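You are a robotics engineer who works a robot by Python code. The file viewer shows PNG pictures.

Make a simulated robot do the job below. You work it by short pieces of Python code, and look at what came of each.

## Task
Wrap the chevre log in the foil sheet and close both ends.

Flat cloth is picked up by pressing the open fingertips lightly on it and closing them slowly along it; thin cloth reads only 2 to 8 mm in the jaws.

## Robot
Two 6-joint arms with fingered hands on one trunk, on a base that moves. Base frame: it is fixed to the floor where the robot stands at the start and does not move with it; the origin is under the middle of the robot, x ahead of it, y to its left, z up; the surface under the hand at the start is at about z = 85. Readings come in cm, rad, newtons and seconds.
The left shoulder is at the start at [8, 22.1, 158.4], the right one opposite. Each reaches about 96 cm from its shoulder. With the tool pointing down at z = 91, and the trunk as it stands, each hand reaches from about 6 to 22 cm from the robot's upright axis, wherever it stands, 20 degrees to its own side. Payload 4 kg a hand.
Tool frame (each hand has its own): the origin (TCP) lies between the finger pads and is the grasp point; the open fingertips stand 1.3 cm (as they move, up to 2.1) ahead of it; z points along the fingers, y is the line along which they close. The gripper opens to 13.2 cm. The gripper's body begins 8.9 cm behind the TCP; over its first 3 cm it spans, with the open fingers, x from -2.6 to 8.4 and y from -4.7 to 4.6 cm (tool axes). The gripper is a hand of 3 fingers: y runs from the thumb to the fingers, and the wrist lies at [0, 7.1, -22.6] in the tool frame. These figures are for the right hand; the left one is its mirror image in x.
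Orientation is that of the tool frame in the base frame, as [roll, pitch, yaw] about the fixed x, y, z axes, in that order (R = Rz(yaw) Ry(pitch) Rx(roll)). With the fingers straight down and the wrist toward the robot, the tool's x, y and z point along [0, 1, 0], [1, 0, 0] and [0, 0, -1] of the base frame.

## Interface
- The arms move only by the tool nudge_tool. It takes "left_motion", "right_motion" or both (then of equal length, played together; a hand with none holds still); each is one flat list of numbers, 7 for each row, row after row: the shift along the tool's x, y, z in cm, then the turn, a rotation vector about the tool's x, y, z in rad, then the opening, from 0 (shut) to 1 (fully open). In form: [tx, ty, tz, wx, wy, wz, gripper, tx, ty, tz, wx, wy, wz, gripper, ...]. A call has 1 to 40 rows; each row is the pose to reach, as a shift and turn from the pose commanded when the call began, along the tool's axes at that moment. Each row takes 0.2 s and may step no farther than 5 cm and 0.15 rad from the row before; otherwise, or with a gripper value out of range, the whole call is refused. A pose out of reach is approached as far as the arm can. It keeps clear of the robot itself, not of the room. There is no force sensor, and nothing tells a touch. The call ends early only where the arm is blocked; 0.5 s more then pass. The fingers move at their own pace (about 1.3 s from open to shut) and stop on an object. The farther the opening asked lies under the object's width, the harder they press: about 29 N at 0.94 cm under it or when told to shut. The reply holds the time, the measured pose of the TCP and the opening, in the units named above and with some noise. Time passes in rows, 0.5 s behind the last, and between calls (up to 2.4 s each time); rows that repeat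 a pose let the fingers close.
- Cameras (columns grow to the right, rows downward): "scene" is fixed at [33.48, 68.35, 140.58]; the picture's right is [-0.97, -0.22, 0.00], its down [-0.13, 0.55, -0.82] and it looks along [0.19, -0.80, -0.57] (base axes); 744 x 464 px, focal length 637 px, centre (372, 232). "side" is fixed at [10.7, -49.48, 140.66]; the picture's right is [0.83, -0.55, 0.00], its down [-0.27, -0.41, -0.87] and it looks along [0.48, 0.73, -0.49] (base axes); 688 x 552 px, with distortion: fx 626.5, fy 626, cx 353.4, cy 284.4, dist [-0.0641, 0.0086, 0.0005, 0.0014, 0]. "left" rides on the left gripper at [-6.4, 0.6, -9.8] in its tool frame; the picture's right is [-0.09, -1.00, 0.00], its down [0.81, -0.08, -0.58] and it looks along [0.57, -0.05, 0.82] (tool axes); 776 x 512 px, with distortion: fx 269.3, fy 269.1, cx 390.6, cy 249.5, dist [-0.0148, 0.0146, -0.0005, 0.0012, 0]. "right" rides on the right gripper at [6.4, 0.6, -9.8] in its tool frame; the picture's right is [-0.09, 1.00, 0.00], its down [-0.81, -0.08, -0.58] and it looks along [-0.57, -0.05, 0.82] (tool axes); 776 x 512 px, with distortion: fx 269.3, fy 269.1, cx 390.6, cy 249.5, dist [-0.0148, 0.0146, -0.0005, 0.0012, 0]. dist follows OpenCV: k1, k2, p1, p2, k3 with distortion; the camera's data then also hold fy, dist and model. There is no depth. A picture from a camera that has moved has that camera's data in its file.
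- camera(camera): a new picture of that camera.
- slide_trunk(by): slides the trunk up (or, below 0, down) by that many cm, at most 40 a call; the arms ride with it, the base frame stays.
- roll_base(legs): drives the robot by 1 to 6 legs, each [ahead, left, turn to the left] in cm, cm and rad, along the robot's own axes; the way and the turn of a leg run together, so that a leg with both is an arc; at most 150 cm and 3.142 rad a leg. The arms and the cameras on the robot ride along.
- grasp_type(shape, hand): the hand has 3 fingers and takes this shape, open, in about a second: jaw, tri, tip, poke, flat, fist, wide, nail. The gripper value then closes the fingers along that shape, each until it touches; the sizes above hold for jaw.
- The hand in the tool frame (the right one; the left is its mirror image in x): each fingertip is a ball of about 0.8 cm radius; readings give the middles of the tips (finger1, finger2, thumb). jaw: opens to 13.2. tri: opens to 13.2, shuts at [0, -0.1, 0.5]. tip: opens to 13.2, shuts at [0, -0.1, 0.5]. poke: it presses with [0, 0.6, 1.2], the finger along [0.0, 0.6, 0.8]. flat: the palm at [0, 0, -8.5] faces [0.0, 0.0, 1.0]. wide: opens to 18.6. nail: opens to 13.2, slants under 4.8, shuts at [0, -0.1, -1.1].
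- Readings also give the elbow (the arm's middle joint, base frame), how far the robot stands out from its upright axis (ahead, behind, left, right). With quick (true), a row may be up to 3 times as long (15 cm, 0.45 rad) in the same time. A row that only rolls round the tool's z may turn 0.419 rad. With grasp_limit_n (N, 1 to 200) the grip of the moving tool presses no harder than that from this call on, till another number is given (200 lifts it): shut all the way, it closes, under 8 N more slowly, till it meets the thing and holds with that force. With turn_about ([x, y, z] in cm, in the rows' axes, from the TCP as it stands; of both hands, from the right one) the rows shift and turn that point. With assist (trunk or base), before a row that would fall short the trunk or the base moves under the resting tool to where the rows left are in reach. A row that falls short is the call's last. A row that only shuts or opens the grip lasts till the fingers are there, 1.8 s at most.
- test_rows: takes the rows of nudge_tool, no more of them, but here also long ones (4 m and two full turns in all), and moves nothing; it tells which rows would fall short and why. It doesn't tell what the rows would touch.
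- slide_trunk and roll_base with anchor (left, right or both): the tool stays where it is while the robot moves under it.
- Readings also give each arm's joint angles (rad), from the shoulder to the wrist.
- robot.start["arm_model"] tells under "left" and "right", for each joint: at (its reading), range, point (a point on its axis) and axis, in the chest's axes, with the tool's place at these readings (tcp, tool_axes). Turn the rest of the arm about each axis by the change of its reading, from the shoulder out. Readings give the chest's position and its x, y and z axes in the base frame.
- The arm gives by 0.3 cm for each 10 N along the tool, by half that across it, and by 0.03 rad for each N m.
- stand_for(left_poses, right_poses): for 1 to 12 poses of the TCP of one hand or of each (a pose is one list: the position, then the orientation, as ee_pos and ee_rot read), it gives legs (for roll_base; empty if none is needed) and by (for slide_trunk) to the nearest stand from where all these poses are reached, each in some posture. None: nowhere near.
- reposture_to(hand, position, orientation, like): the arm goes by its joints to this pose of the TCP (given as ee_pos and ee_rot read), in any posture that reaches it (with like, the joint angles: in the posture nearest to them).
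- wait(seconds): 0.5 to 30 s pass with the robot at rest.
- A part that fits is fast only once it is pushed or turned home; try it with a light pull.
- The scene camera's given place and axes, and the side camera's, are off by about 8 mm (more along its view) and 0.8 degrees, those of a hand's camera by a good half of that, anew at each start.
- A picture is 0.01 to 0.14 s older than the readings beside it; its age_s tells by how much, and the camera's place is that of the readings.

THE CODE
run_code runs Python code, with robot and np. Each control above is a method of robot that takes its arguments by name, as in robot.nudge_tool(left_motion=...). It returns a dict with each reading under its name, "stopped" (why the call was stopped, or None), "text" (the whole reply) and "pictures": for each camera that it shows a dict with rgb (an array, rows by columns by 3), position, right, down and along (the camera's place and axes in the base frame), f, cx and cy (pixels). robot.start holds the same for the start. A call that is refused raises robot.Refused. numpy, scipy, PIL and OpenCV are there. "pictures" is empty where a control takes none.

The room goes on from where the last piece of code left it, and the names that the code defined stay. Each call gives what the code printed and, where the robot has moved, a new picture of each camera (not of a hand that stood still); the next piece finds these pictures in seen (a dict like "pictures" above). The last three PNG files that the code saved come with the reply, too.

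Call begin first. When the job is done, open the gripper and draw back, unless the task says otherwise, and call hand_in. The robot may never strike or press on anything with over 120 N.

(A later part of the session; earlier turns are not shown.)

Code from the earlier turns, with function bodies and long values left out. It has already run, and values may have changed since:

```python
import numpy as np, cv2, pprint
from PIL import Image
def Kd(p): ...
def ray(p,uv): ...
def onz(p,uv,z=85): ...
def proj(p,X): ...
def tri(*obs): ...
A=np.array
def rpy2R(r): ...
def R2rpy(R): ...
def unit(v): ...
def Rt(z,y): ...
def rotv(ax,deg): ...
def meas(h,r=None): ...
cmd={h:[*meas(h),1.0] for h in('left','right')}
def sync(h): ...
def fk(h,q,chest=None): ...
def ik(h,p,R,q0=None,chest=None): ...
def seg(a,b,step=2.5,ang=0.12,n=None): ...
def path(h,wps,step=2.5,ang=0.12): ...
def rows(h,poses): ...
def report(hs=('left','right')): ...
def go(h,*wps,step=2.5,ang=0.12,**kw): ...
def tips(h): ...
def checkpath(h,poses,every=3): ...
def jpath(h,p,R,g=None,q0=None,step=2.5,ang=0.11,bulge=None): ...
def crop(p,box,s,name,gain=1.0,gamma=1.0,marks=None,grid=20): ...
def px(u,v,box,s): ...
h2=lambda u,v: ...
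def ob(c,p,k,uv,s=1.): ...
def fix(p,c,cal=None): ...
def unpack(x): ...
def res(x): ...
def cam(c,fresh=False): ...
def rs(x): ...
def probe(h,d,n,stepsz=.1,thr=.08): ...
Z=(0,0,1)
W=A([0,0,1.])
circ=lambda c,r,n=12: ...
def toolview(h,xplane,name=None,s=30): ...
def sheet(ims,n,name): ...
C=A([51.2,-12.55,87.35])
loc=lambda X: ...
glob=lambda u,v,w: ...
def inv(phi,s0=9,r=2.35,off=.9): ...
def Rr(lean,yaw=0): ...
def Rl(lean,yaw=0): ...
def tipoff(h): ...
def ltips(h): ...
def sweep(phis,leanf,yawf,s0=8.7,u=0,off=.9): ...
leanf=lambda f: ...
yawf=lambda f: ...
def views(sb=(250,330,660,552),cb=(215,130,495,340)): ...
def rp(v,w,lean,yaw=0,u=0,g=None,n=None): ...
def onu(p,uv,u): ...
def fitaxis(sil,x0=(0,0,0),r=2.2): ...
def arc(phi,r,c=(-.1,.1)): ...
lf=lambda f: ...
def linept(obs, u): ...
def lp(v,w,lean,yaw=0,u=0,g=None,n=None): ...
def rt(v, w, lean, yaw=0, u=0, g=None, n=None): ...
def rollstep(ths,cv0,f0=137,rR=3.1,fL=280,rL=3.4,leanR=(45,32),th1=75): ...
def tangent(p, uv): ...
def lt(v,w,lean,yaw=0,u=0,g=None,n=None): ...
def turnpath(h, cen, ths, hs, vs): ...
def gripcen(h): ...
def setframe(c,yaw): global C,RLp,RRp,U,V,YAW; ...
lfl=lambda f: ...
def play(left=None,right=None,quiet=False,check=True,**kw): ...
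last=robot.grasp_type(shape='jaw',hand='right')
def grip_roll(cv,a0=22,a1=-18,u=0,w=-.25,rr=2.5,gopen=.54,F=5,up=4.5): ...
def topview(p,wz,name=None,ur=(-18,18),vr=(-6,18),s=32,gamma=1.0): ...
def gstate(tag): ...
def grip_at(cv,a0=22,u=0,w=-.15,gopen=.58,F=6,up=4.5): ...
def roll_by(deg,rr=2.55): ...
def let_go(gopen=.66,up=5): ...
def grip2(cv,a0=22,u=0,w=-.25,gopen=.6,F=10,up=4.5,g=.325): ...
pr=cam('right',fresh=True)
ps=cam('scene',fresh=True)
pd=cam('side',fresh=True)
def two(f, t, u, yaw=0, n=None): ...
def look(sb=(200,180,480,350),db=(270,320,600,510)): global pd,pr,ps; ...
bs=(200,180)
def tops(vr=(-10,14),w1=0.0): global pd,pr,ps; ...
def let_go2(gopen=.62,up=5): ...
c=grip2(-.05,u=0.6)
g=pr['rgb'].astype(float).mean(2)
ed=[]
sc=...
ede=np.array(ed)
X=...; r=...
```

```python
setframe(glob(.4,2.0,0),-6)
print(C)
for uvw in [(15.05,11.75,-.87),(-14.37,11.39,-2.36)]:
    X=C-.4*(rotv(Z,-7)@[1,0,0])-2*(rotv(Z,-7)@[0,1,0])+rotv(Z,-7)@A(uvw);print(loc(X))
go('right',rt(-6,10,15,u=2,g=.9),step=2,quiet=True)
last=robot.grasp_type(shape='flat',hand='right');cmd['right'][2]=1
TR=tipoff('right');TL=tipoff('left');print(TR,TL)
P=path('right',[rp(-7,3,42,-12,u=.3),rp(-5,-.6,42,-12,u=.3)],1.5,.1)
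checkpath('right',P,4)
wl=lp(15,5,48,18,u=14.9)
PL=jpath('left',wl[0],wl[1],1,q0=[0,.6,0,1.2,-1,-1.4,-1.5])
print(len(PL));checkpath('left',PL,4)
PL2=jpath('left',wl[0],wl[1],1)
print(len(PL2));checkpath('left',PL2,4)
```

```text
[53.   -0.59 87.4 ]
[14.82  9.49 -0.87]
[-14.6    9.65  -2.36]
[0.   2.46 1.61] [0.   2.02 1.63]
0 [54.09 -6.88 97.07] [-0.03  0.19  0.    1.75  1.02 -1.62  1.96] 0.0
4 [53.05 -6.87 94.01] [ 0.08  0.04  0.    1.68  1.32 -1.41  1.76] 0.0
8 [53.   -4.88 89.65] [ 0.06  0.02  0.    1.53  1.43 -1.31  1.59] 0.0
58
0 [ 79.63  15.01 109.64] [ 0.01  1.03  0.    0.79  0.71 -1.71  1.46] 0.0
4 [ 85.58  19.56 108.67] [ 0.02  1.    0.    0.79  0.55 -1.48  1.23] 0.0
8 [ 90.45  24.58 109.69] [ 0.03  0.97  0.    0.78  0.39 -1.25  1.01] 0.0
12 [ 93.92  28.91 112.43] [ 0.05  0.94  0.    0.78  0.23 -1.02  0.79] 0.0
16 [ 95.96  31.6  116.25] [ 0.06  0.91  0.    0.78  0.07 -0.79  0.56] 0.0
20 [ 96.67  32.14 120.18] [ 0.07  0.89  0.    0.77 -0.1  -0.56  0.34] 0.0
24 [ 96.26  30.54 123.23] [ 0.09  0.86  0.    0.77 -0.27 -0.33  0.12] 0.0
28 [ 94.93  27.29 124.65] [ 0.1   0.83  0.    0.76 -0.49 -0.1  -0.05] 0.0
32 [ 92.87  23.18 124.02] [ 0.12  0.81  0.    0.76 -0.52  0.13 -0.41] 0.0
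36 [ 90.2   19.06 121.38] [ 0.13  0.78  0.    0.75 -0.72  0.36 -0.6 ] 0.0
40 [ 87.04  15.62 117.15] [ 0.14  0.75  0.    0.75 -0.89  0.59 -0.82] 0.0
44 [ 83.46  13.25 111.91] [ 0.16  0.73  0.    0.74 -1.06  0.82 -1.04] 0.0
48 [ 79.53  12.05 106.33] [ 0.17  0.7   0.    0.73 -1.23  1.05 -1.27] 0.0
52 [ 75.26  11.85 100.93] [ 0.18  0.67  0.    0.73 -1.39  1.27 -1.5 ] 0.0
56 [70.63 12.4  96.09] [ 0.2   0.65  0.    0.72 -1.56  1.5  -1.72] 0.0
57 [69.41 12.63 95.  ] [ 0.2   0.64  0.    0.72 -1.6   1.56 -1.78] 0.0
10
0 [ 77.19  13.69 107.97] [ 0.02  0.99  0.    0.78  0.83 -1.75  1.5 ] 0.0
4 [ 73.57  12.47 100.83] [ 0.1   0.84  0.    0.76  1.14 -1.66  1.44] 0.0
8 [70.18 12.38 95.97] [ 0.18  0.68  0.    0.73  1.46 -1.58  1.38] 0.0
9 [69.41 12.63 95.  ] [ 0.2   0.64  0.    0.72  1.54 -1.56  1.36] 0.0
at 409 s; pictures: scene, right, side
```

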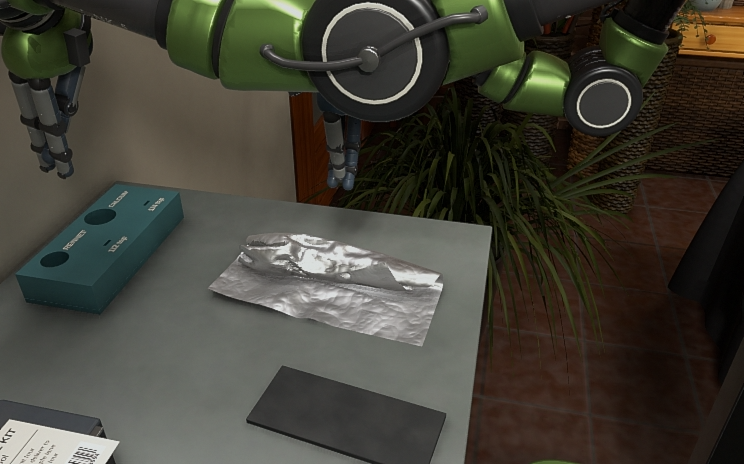

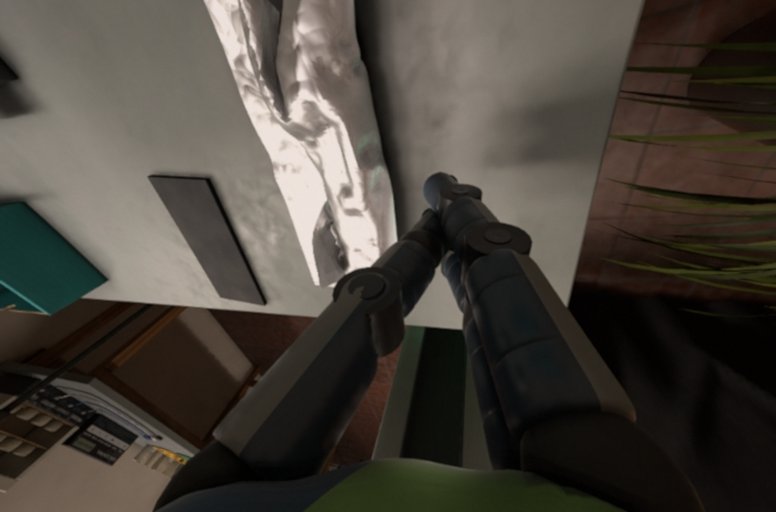

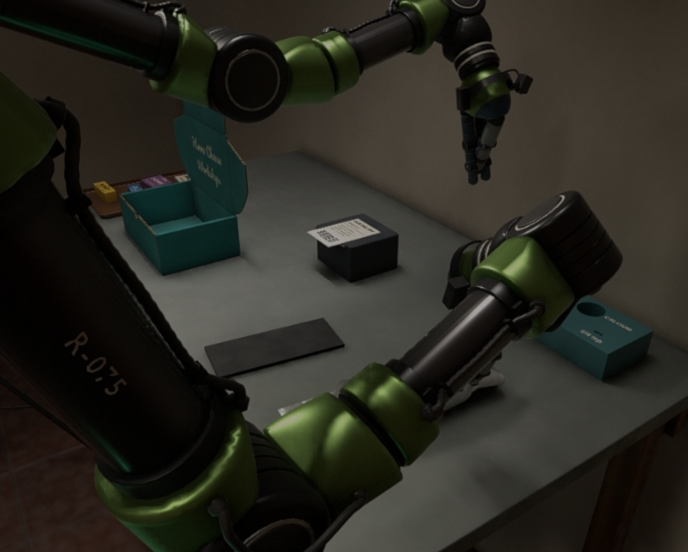

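```python
go('right',rp(-7,3,42,-12,u=.3),rp(-5,-.6,42,-12,u=.3),step=1.5,ang=.1,quiet=True)
go('right',rp(-3.8,-.6,42,-12,u=.3),step=.4,quiet=True)
print(ltips('right'))
wl=lp(15,5,42,26,u=14.9)
play(left=jpath('left',wl[0],wl[1],1,step=2),quiet=True)
go('left',lp(12.5,-.6,42,26,u=14.9),step=1.2,quiet=True);print(ltips('left'))
go('left',lp(12,-1.4,42,26,u=14.9),step=.3,quiet=True);print(ltips('left'))
pl=cam('left',fresh=True);crop(pl,(200,100,600,400),3,'a',gamma=1)
```

```text
[[ 1.66 -3.96 -0.87]
 [-0.64 -3.57 -0.75]
 [ 0.31 -4.57  0.39]]
[[15.92 13.18 -0.62]
 [13.86 12.01 -0.62]
 [14.28 13.89  0.32]]
[[15.97 12.64 -1.43]
 [13.91 11.47 -1.43]
 [14.32 13.34 -0.49]]
at 418 s; pictures: scene, right, left, side, a.png
```

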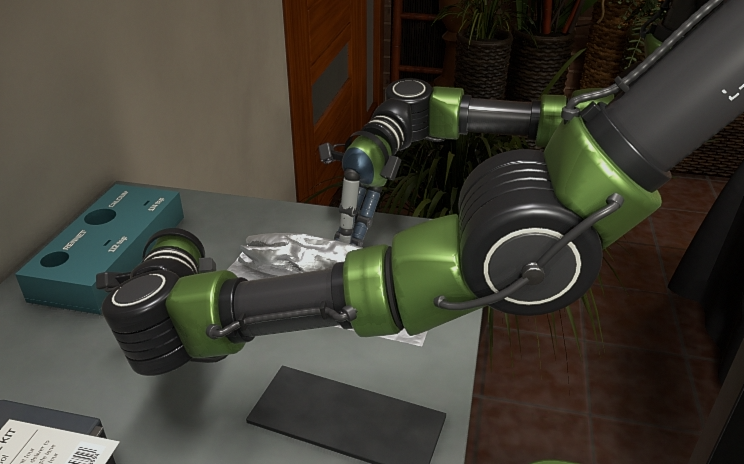

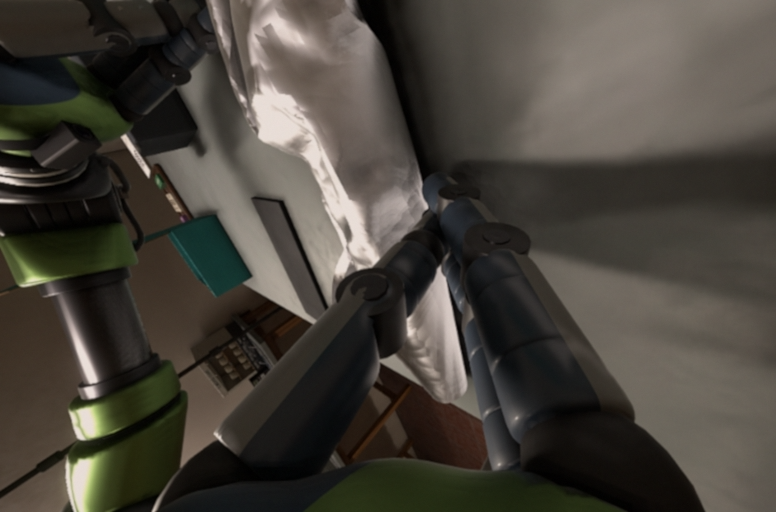

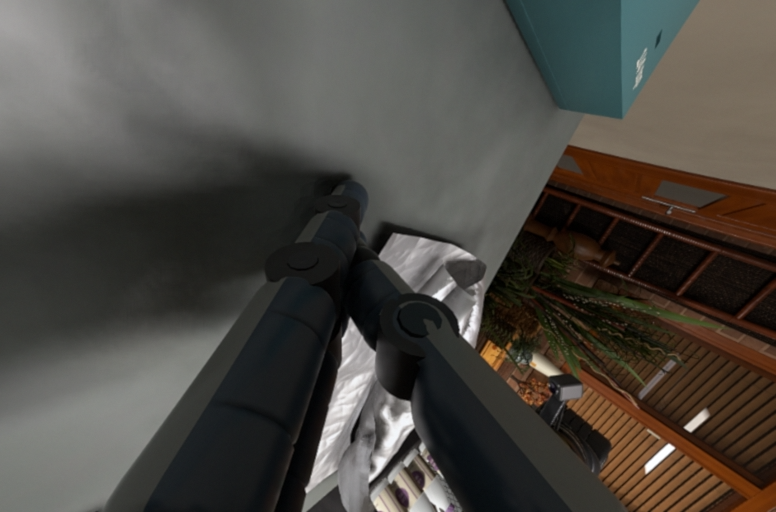

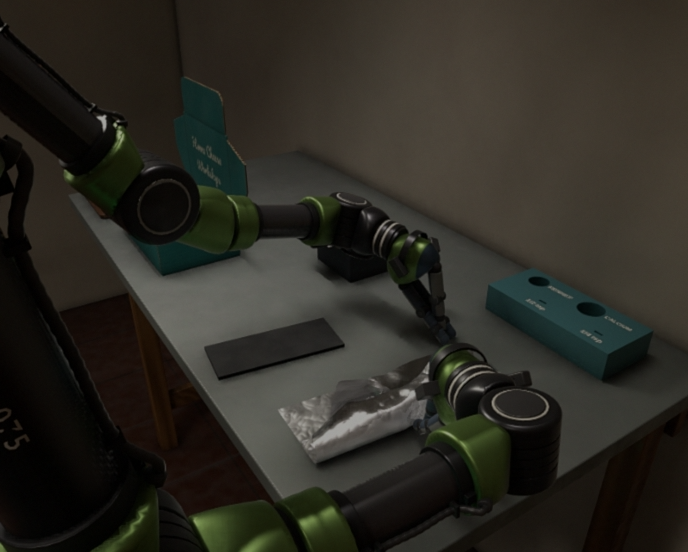

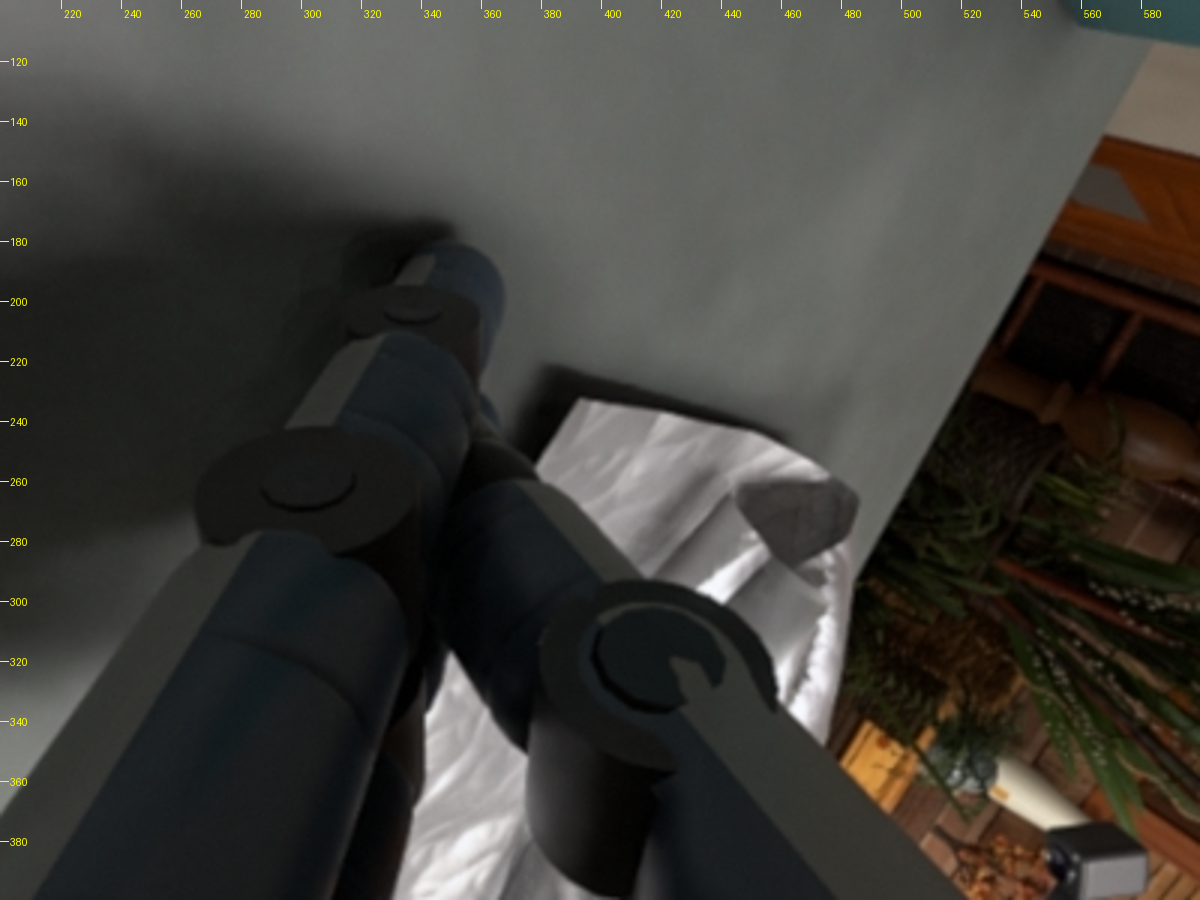

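```python
go('left',lp(11.6,-1.63,42,26,u=14.9),lp(10.3,-1.63,42,26,u=14.9),lp(9.2,-1.35,42,26,u=14.9),lp(8.3,-.7,42,26,u=14.7),step=.3,quiet=True);print(ltips('left'))
def look3():
    global pl,pd,pr,ps
    pl=cam('left',fresh=True);pd=cam('side',fresh=True);pr=cam('right',fresh=True);ps=cam('scene',fresh=True)
    crop(pl,(200,100,600,500),2.4,'a',gamma=.9);crop(pd,(260,290,540,480),4.5,'b',gamma=.65)
look3()
```

```text
[[15.72  8.98 -0.61]
 [13.65  7.8  -0.6 ]
 [14.07  9.68  0.33]]
at 422 s; pictures: scene, left, side, a.png, b.png
```

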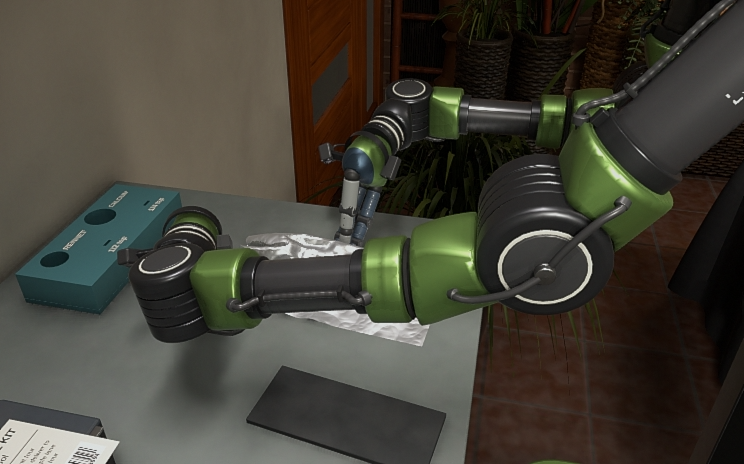

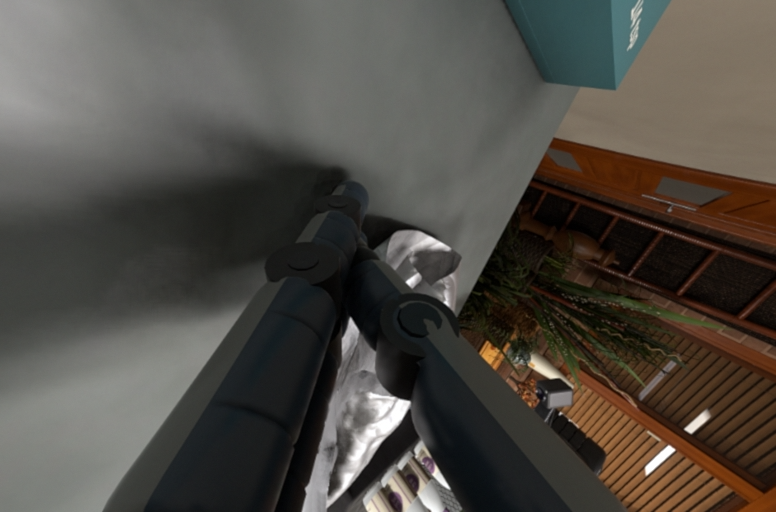

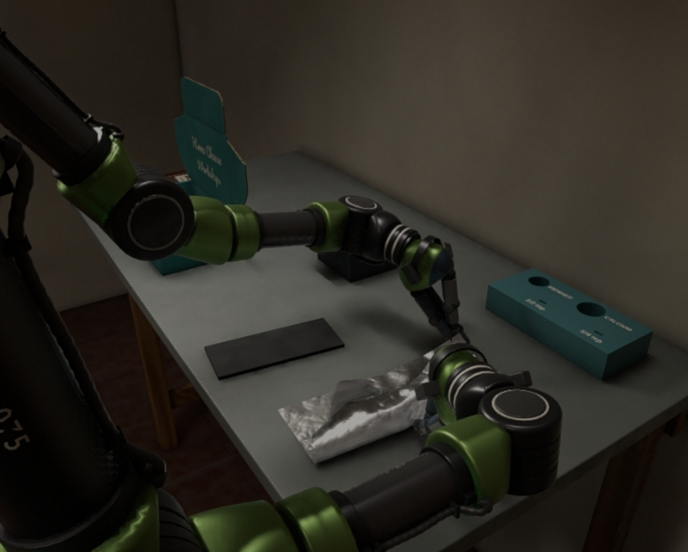

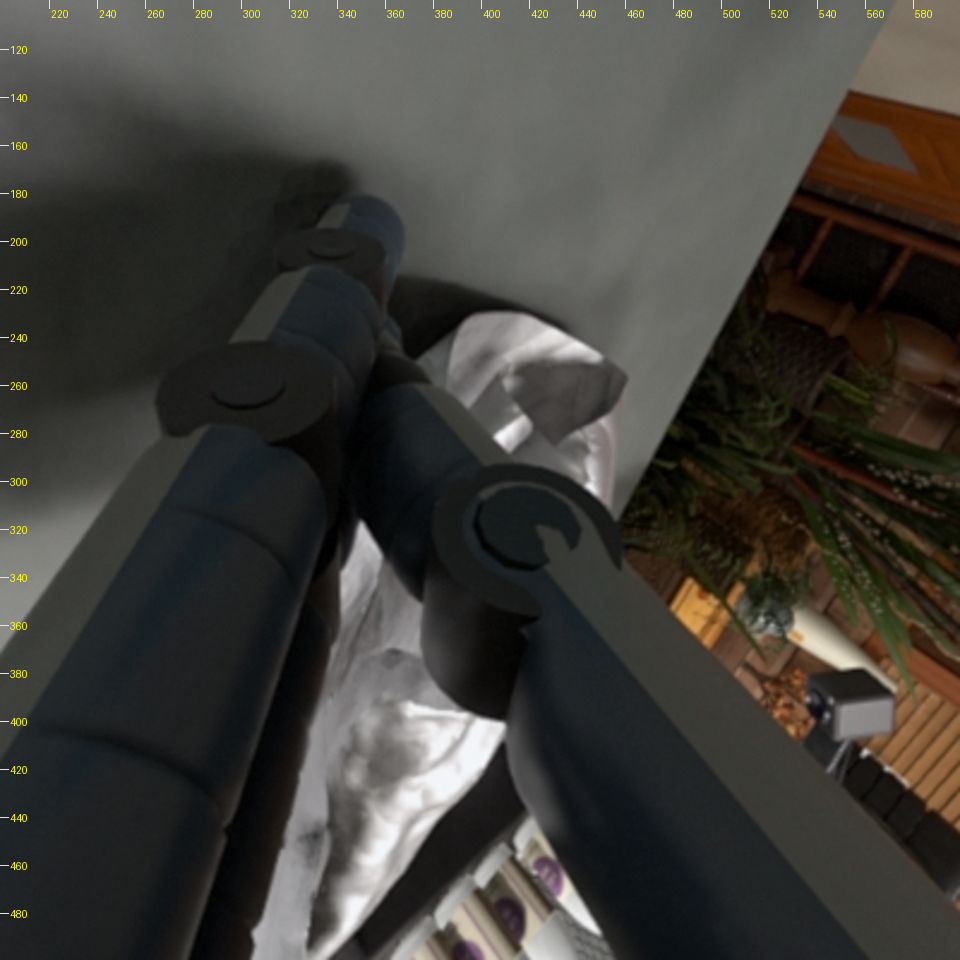

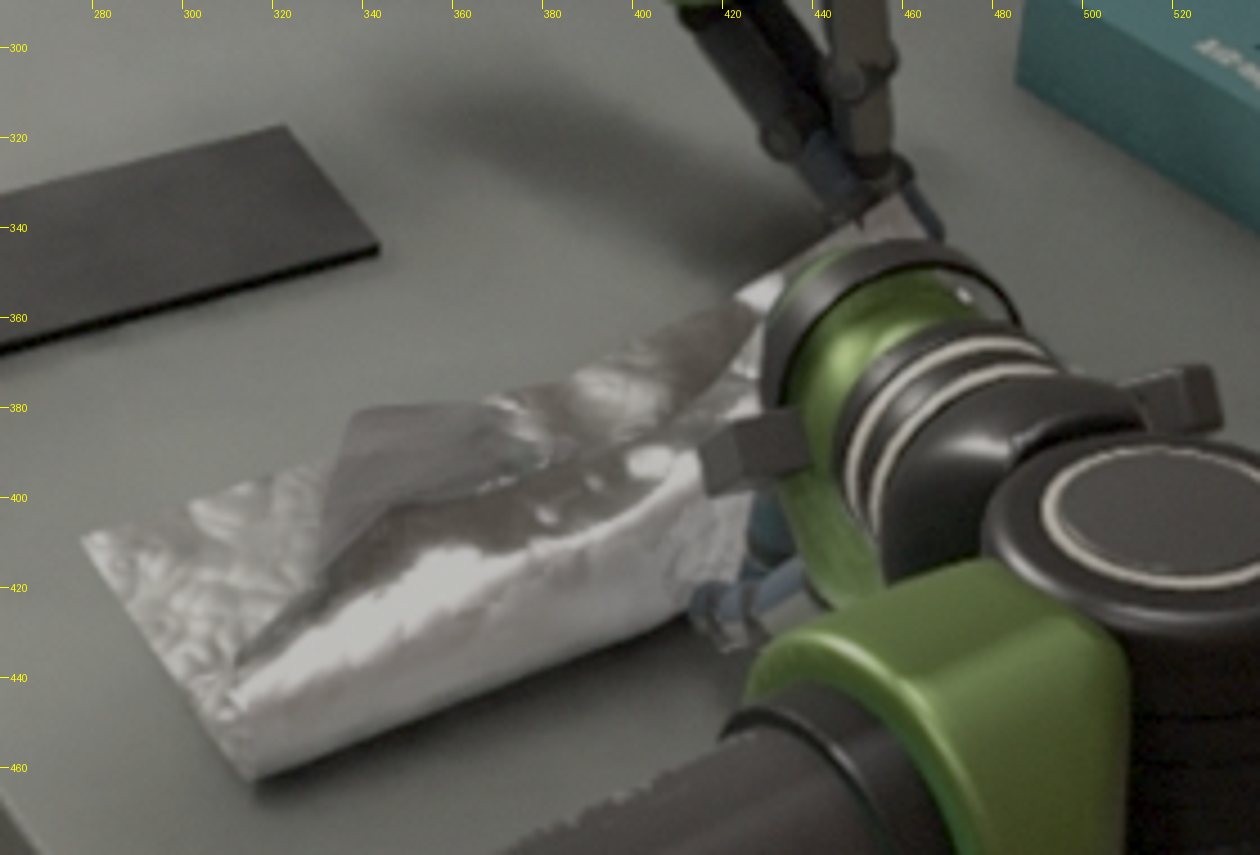

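```python
go('left',lp(7.9,-.6,42,24,u=13),lp(7.6,-.7,45,18,u=9),lp(7.5,-.7,48,12,u=5),step=.6,ang=.04,quiet=True);print(ltips('left'))
look3()
```

```text
[[ 6.12  7.8  -0.73]
 [ 3.83  7.16 -0.7 ]
 [ 4.67  8.97  0.06]]
at 426 s; pictures: scene, left, side, a.png, b.png
```

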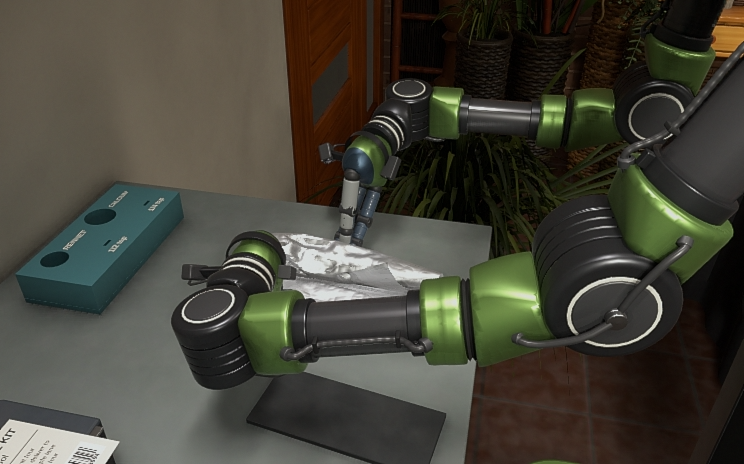

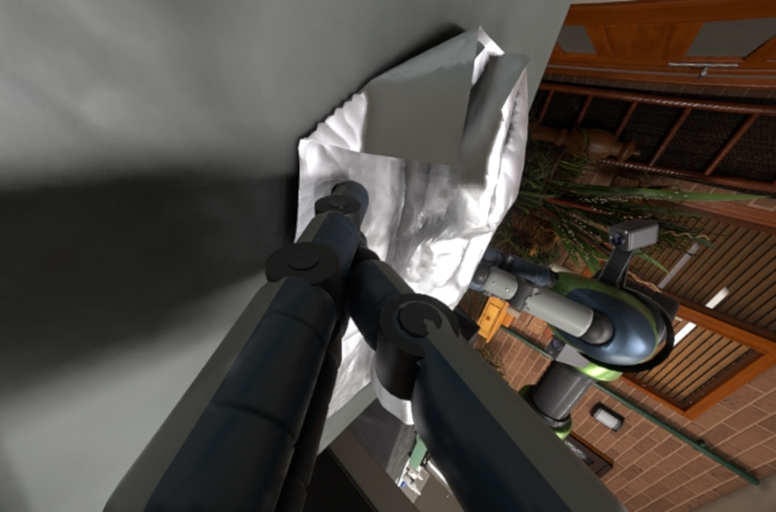

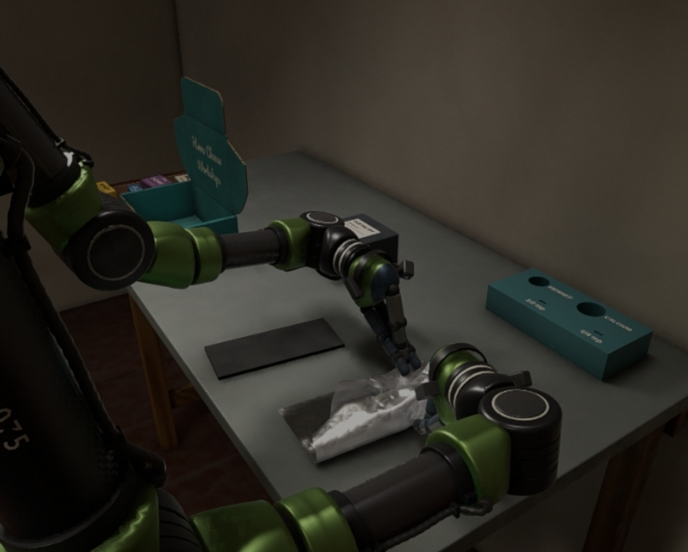

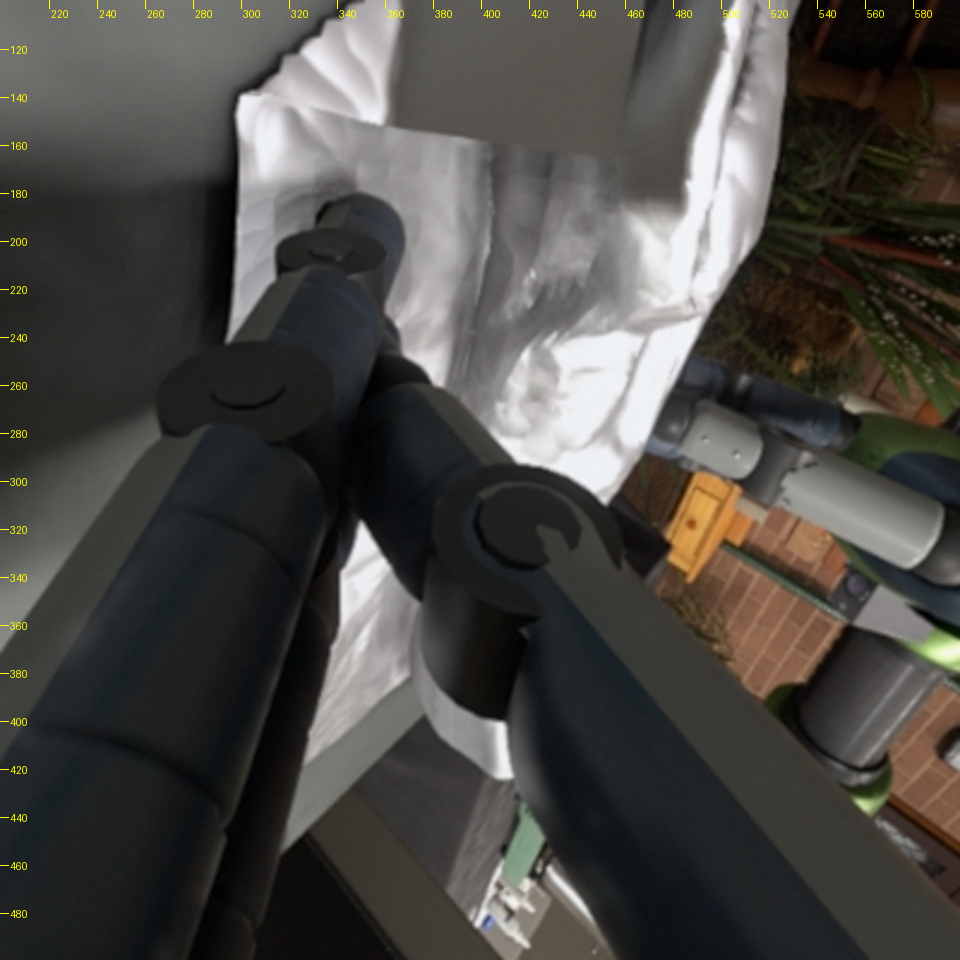

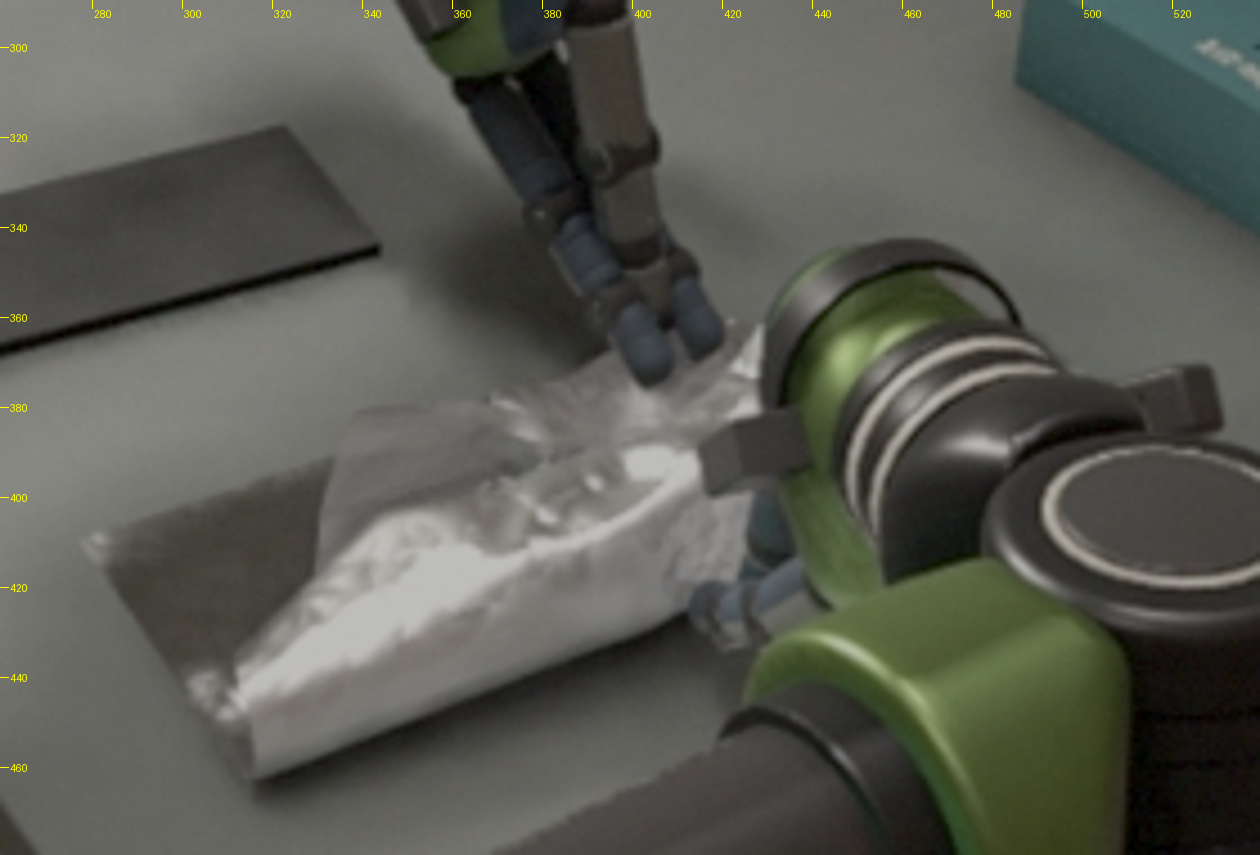

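```python
go('left',lp(9.5,3,45,12,u=4),lp(15,5,42,12,u=4),step=1,quiet=True)
pl1=cam('left',fresh=True)
go('left',lp(17,1,48,5,u=1),step=1,quiet=True)
pl2=cam('left',fresh=True);pd=cam('side',fresh=True)
crop(pl1,(300,20,620,440),2.4,'a',gamma=.9);crop(pl2,(300,20,620,440),2.4,'c',gamma=.9);crop(pd,(260,290,540,480),4.5,'b',gamma=.65)
```

```text
at 431 s; pictures: scene, left, side, a.png, c.png, b.png
```

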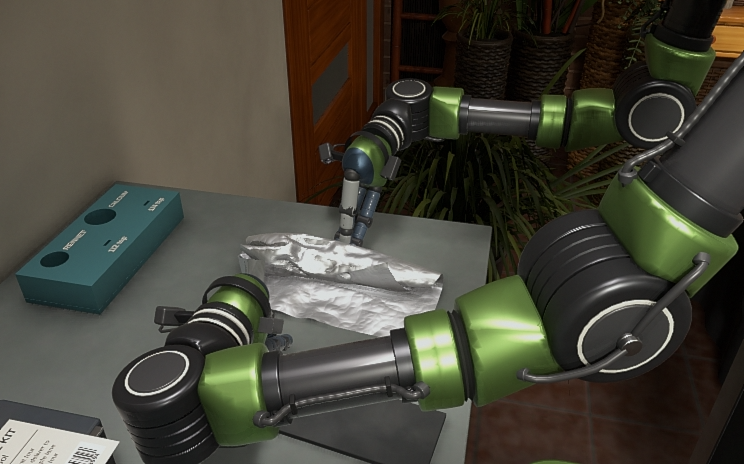

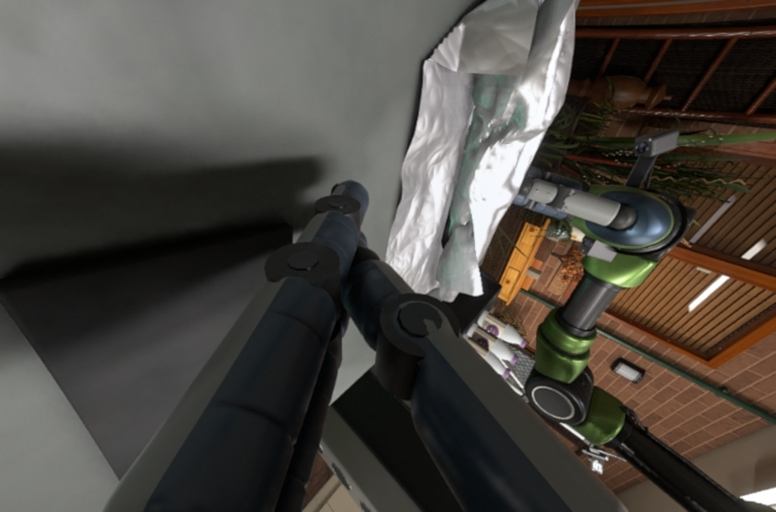

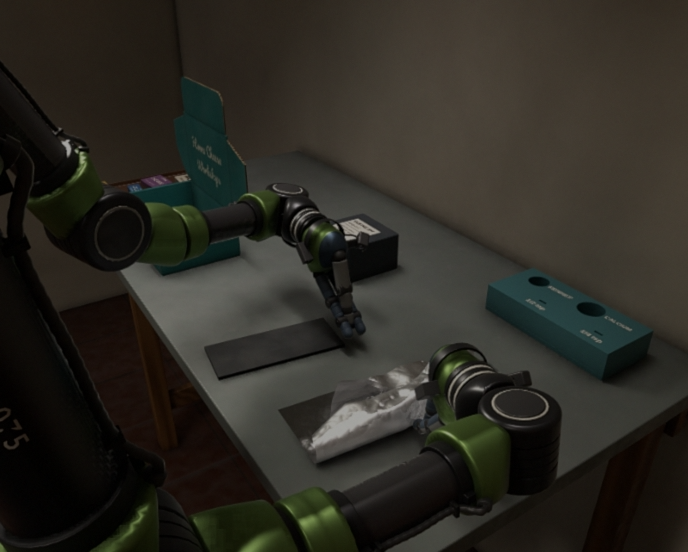

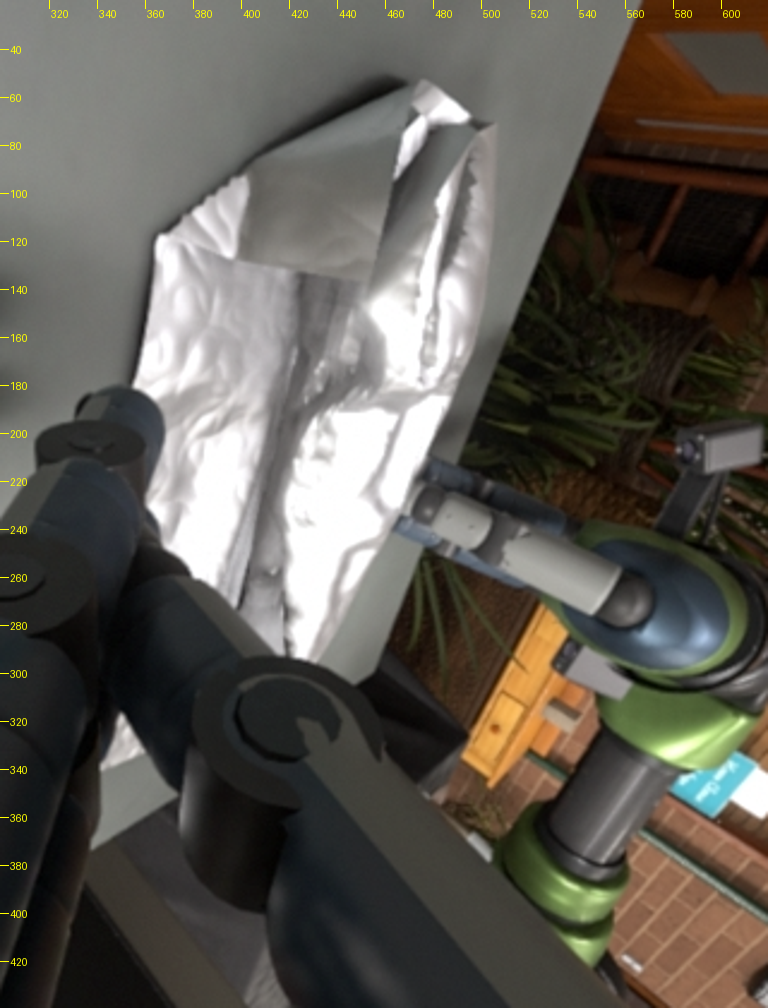

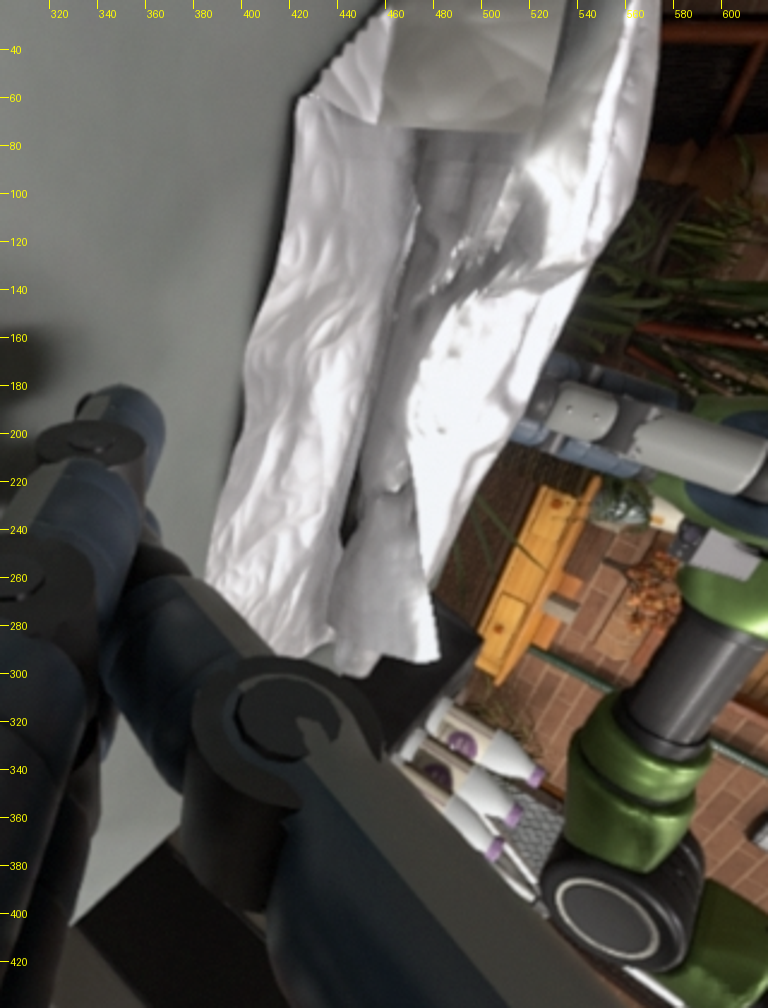

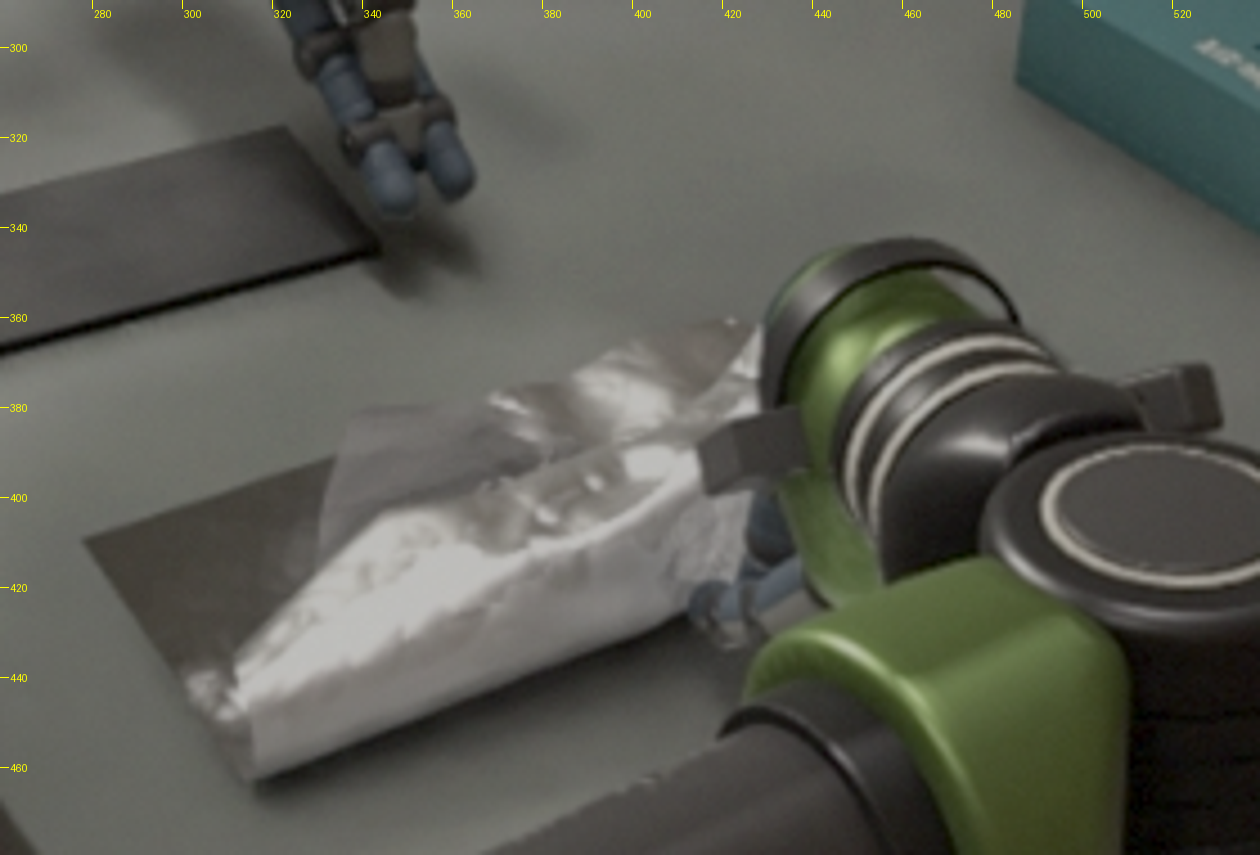

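```python
bl=(300,20)
for n,a,b in [('crease start',(158,236),(298,98)),('ear tip',(362,283),(518,132)),('ear kink',(240,260),(378,123))]:
    X,r=tri((pl1,px(*a,bl,2.4)),(pl2,px(*b,bl,2.4)));print(n,loc(X),r)
X,r=tri((pl1,px(158,236,bl,2.4)),(pl2,px(298,98,bl,2.4)),(pd,px(728,320,(260,290),4.5)));print(loc(X),r)
for a in [(250,172),(330,122),(420,80),(495,125)]:
    print(a,[loc(onz(pl1,px(*a,bl,2.4),z)) for z in (85.2,86.4,87.4)])
# edge heights: side camera rays against left camera edge
ed=np.array([px(*a,bl,2.4) for a in [(298,98),(290,180),(272,280),(246,350),(242,420),(222,490),(205,570)]])
for s in [(728,320),(640,340),(560,380),(490,392),(330,458),(200,502)]:
    best=None
    for y in np.arange(ed[0,1],ed[-1,1],.5):
        X,r=tri((pl2,(np.interp(y,ed[:,1],ed[:,0]),y)),(pd,px(*s,(260,290),4.5)))
        if best is None or r[0]<best[0]: best=(r[0],loc(X))
    print(s,best)
```

```text
crease start [ 8.29  9.31 -2.1 ] [0.04, 0.04]
ear tip [8.56 3.75 1.32] [0.09, 0.09]
ear kink [ 8.21  6.5  -1.42] [0.05, 0.05]
[ 8.31  9.35 -2.05] [0.06, 0.04, 0.06]
(250, 172) [array([10.6 ,  6.17, -2.2 ]), array([10.47,  7.37, -1.  ]), array([10.37,  8.37,  0.  ])]
(330, 122) [array([12.74,  3.14, -2.2 ]), array([12.46,  4.57, -1.  ]), array([12.22,  5.75,  0.  ])]
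(420, 80) [array([15.13, -0.98, -2.2 ]), array([14.67,  0.75, -1.  ]), array([14.28,  2.19,  0.  ])]
(495, 125) [array([15.43, -7.21, -2.2 ]), array([14.94, -5.02, -1.  ]), array([14.54, -3.19,  0.  ])]
(728, 320) (0.03, array([ 8.35,  9.36, -2.06]))
(640, 340) (0.0, array([ 4.97,  9.46, -1.79]))
(560, 380) (0.01, array([ 1.88,  9.35, -2.27]))
(490, 392) (0.01, array([-0.63,  9.52, -2.  ]))
(330, 458) (0.39, array([-6.07,  9.26, -2.6 ]))
(200, 502) (2.24, array([-8.83,  8.69, -3.39]))
at 431 s; pictures: none, as the robot has not moved
```

```python
go('right',rp(-6,2,40,-12,u=.3),rp(-6,9,20,-5,u=6),step=1.5,quiet=True)
last=robot.grasp_type(shape='jaw',hand='right');cmd['right'][2]=1
uu=10.4
go('right',two((-3.8,5),(8.0,5.5),uu),step=2,quiet=True,grasp_limit_n=8)
pr=cam('right',fresh=True)
topview(pr,0,'c',ur=(-10,18),vr=(-10,14),s=34,gamma=1.4)
crop(pr,(250,40,520,400),3,'a',gamma=1.3,marks=[glob(8.56,3.75,1.32),glob(8.3,9.3,-2.1),glob(8.2,6.5,-1.42),glob(10.4,5.3,-.5),glob(7.5,0,2.2)])
```

```text
at 436 s; pictures: scene, right, side, c.png, a.png
```

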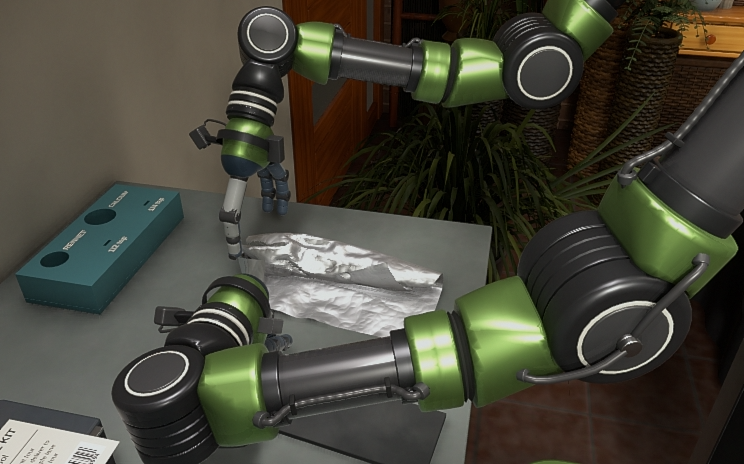

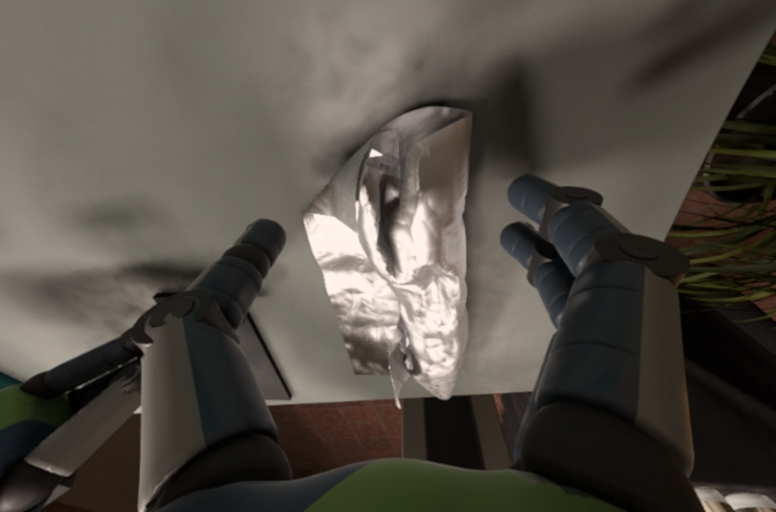

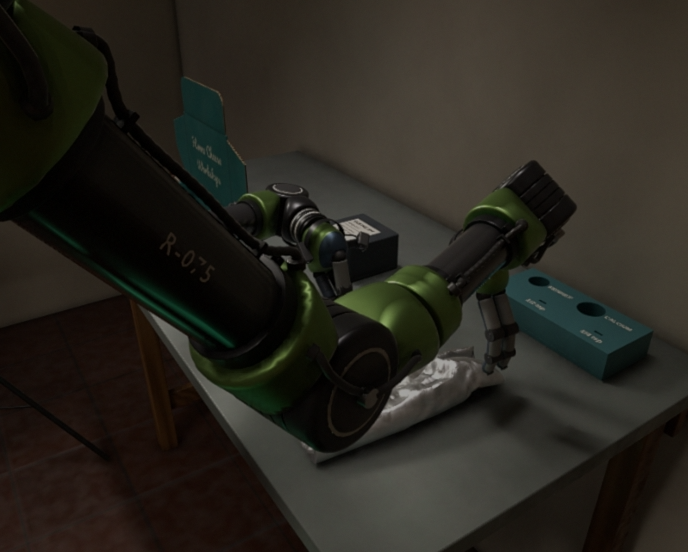

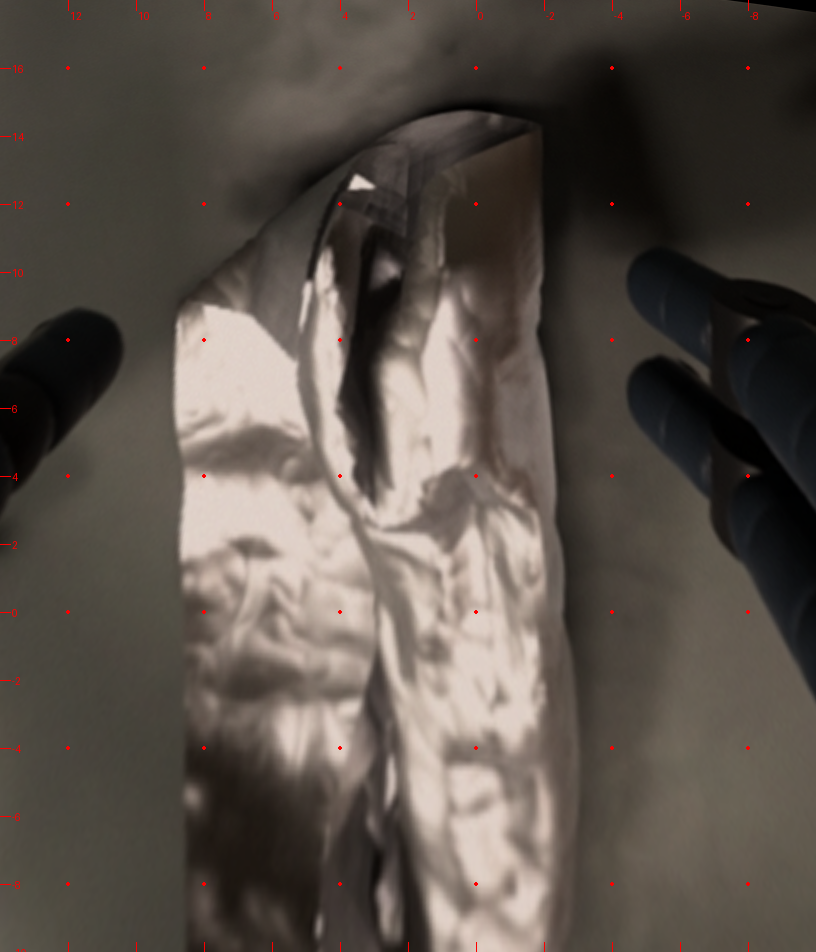

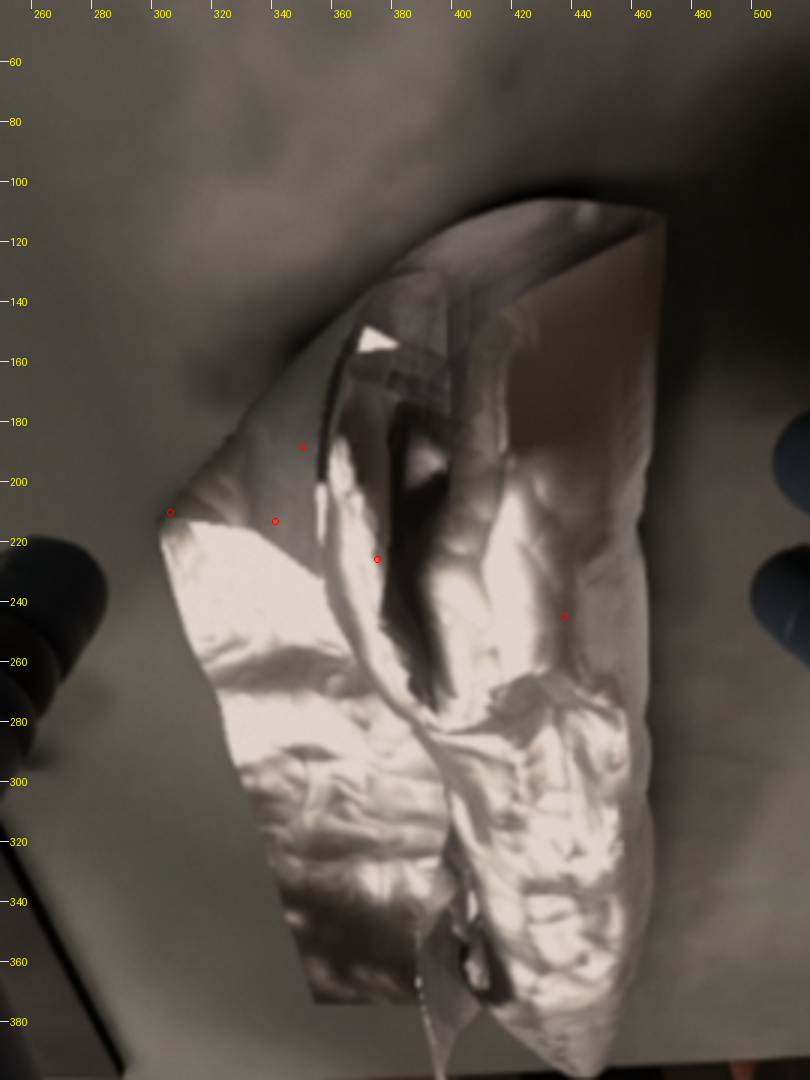

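```python
uu=10.0
go('right',two((-3.6,-1.1),(7.9,-.6),uu),step=1,quiet=True);gstate('down')
go('right',two((-3.0,-1.1),(6.0,-.5),uu,n=5),two((-2.7,-1.1),(4.6,.2),uu,n=5),two((-2.2,-1.0),(3.0,1.2),uu,n=6),quiet=True);gstate('in')
look3()
crop(pl,(300,0,620,420),2.4,'a',gamma=.9);crop(pr,(250,40,520,400),3,'c',gamma=1.3)
```

```text
down gap 9.89 centre [10.19  2.21 -1.12] tips [-3.62 -1.39 -3.68 -1.33  8.07 -0.89]
in gap 4.05 centre [10.28  0.72 -0.04] tips [-1.95 -1.13 -1.86 -1.16  3.34  1.06]
at 441 s; pictures: scene, right, side, b.png, a.png, c.png
```

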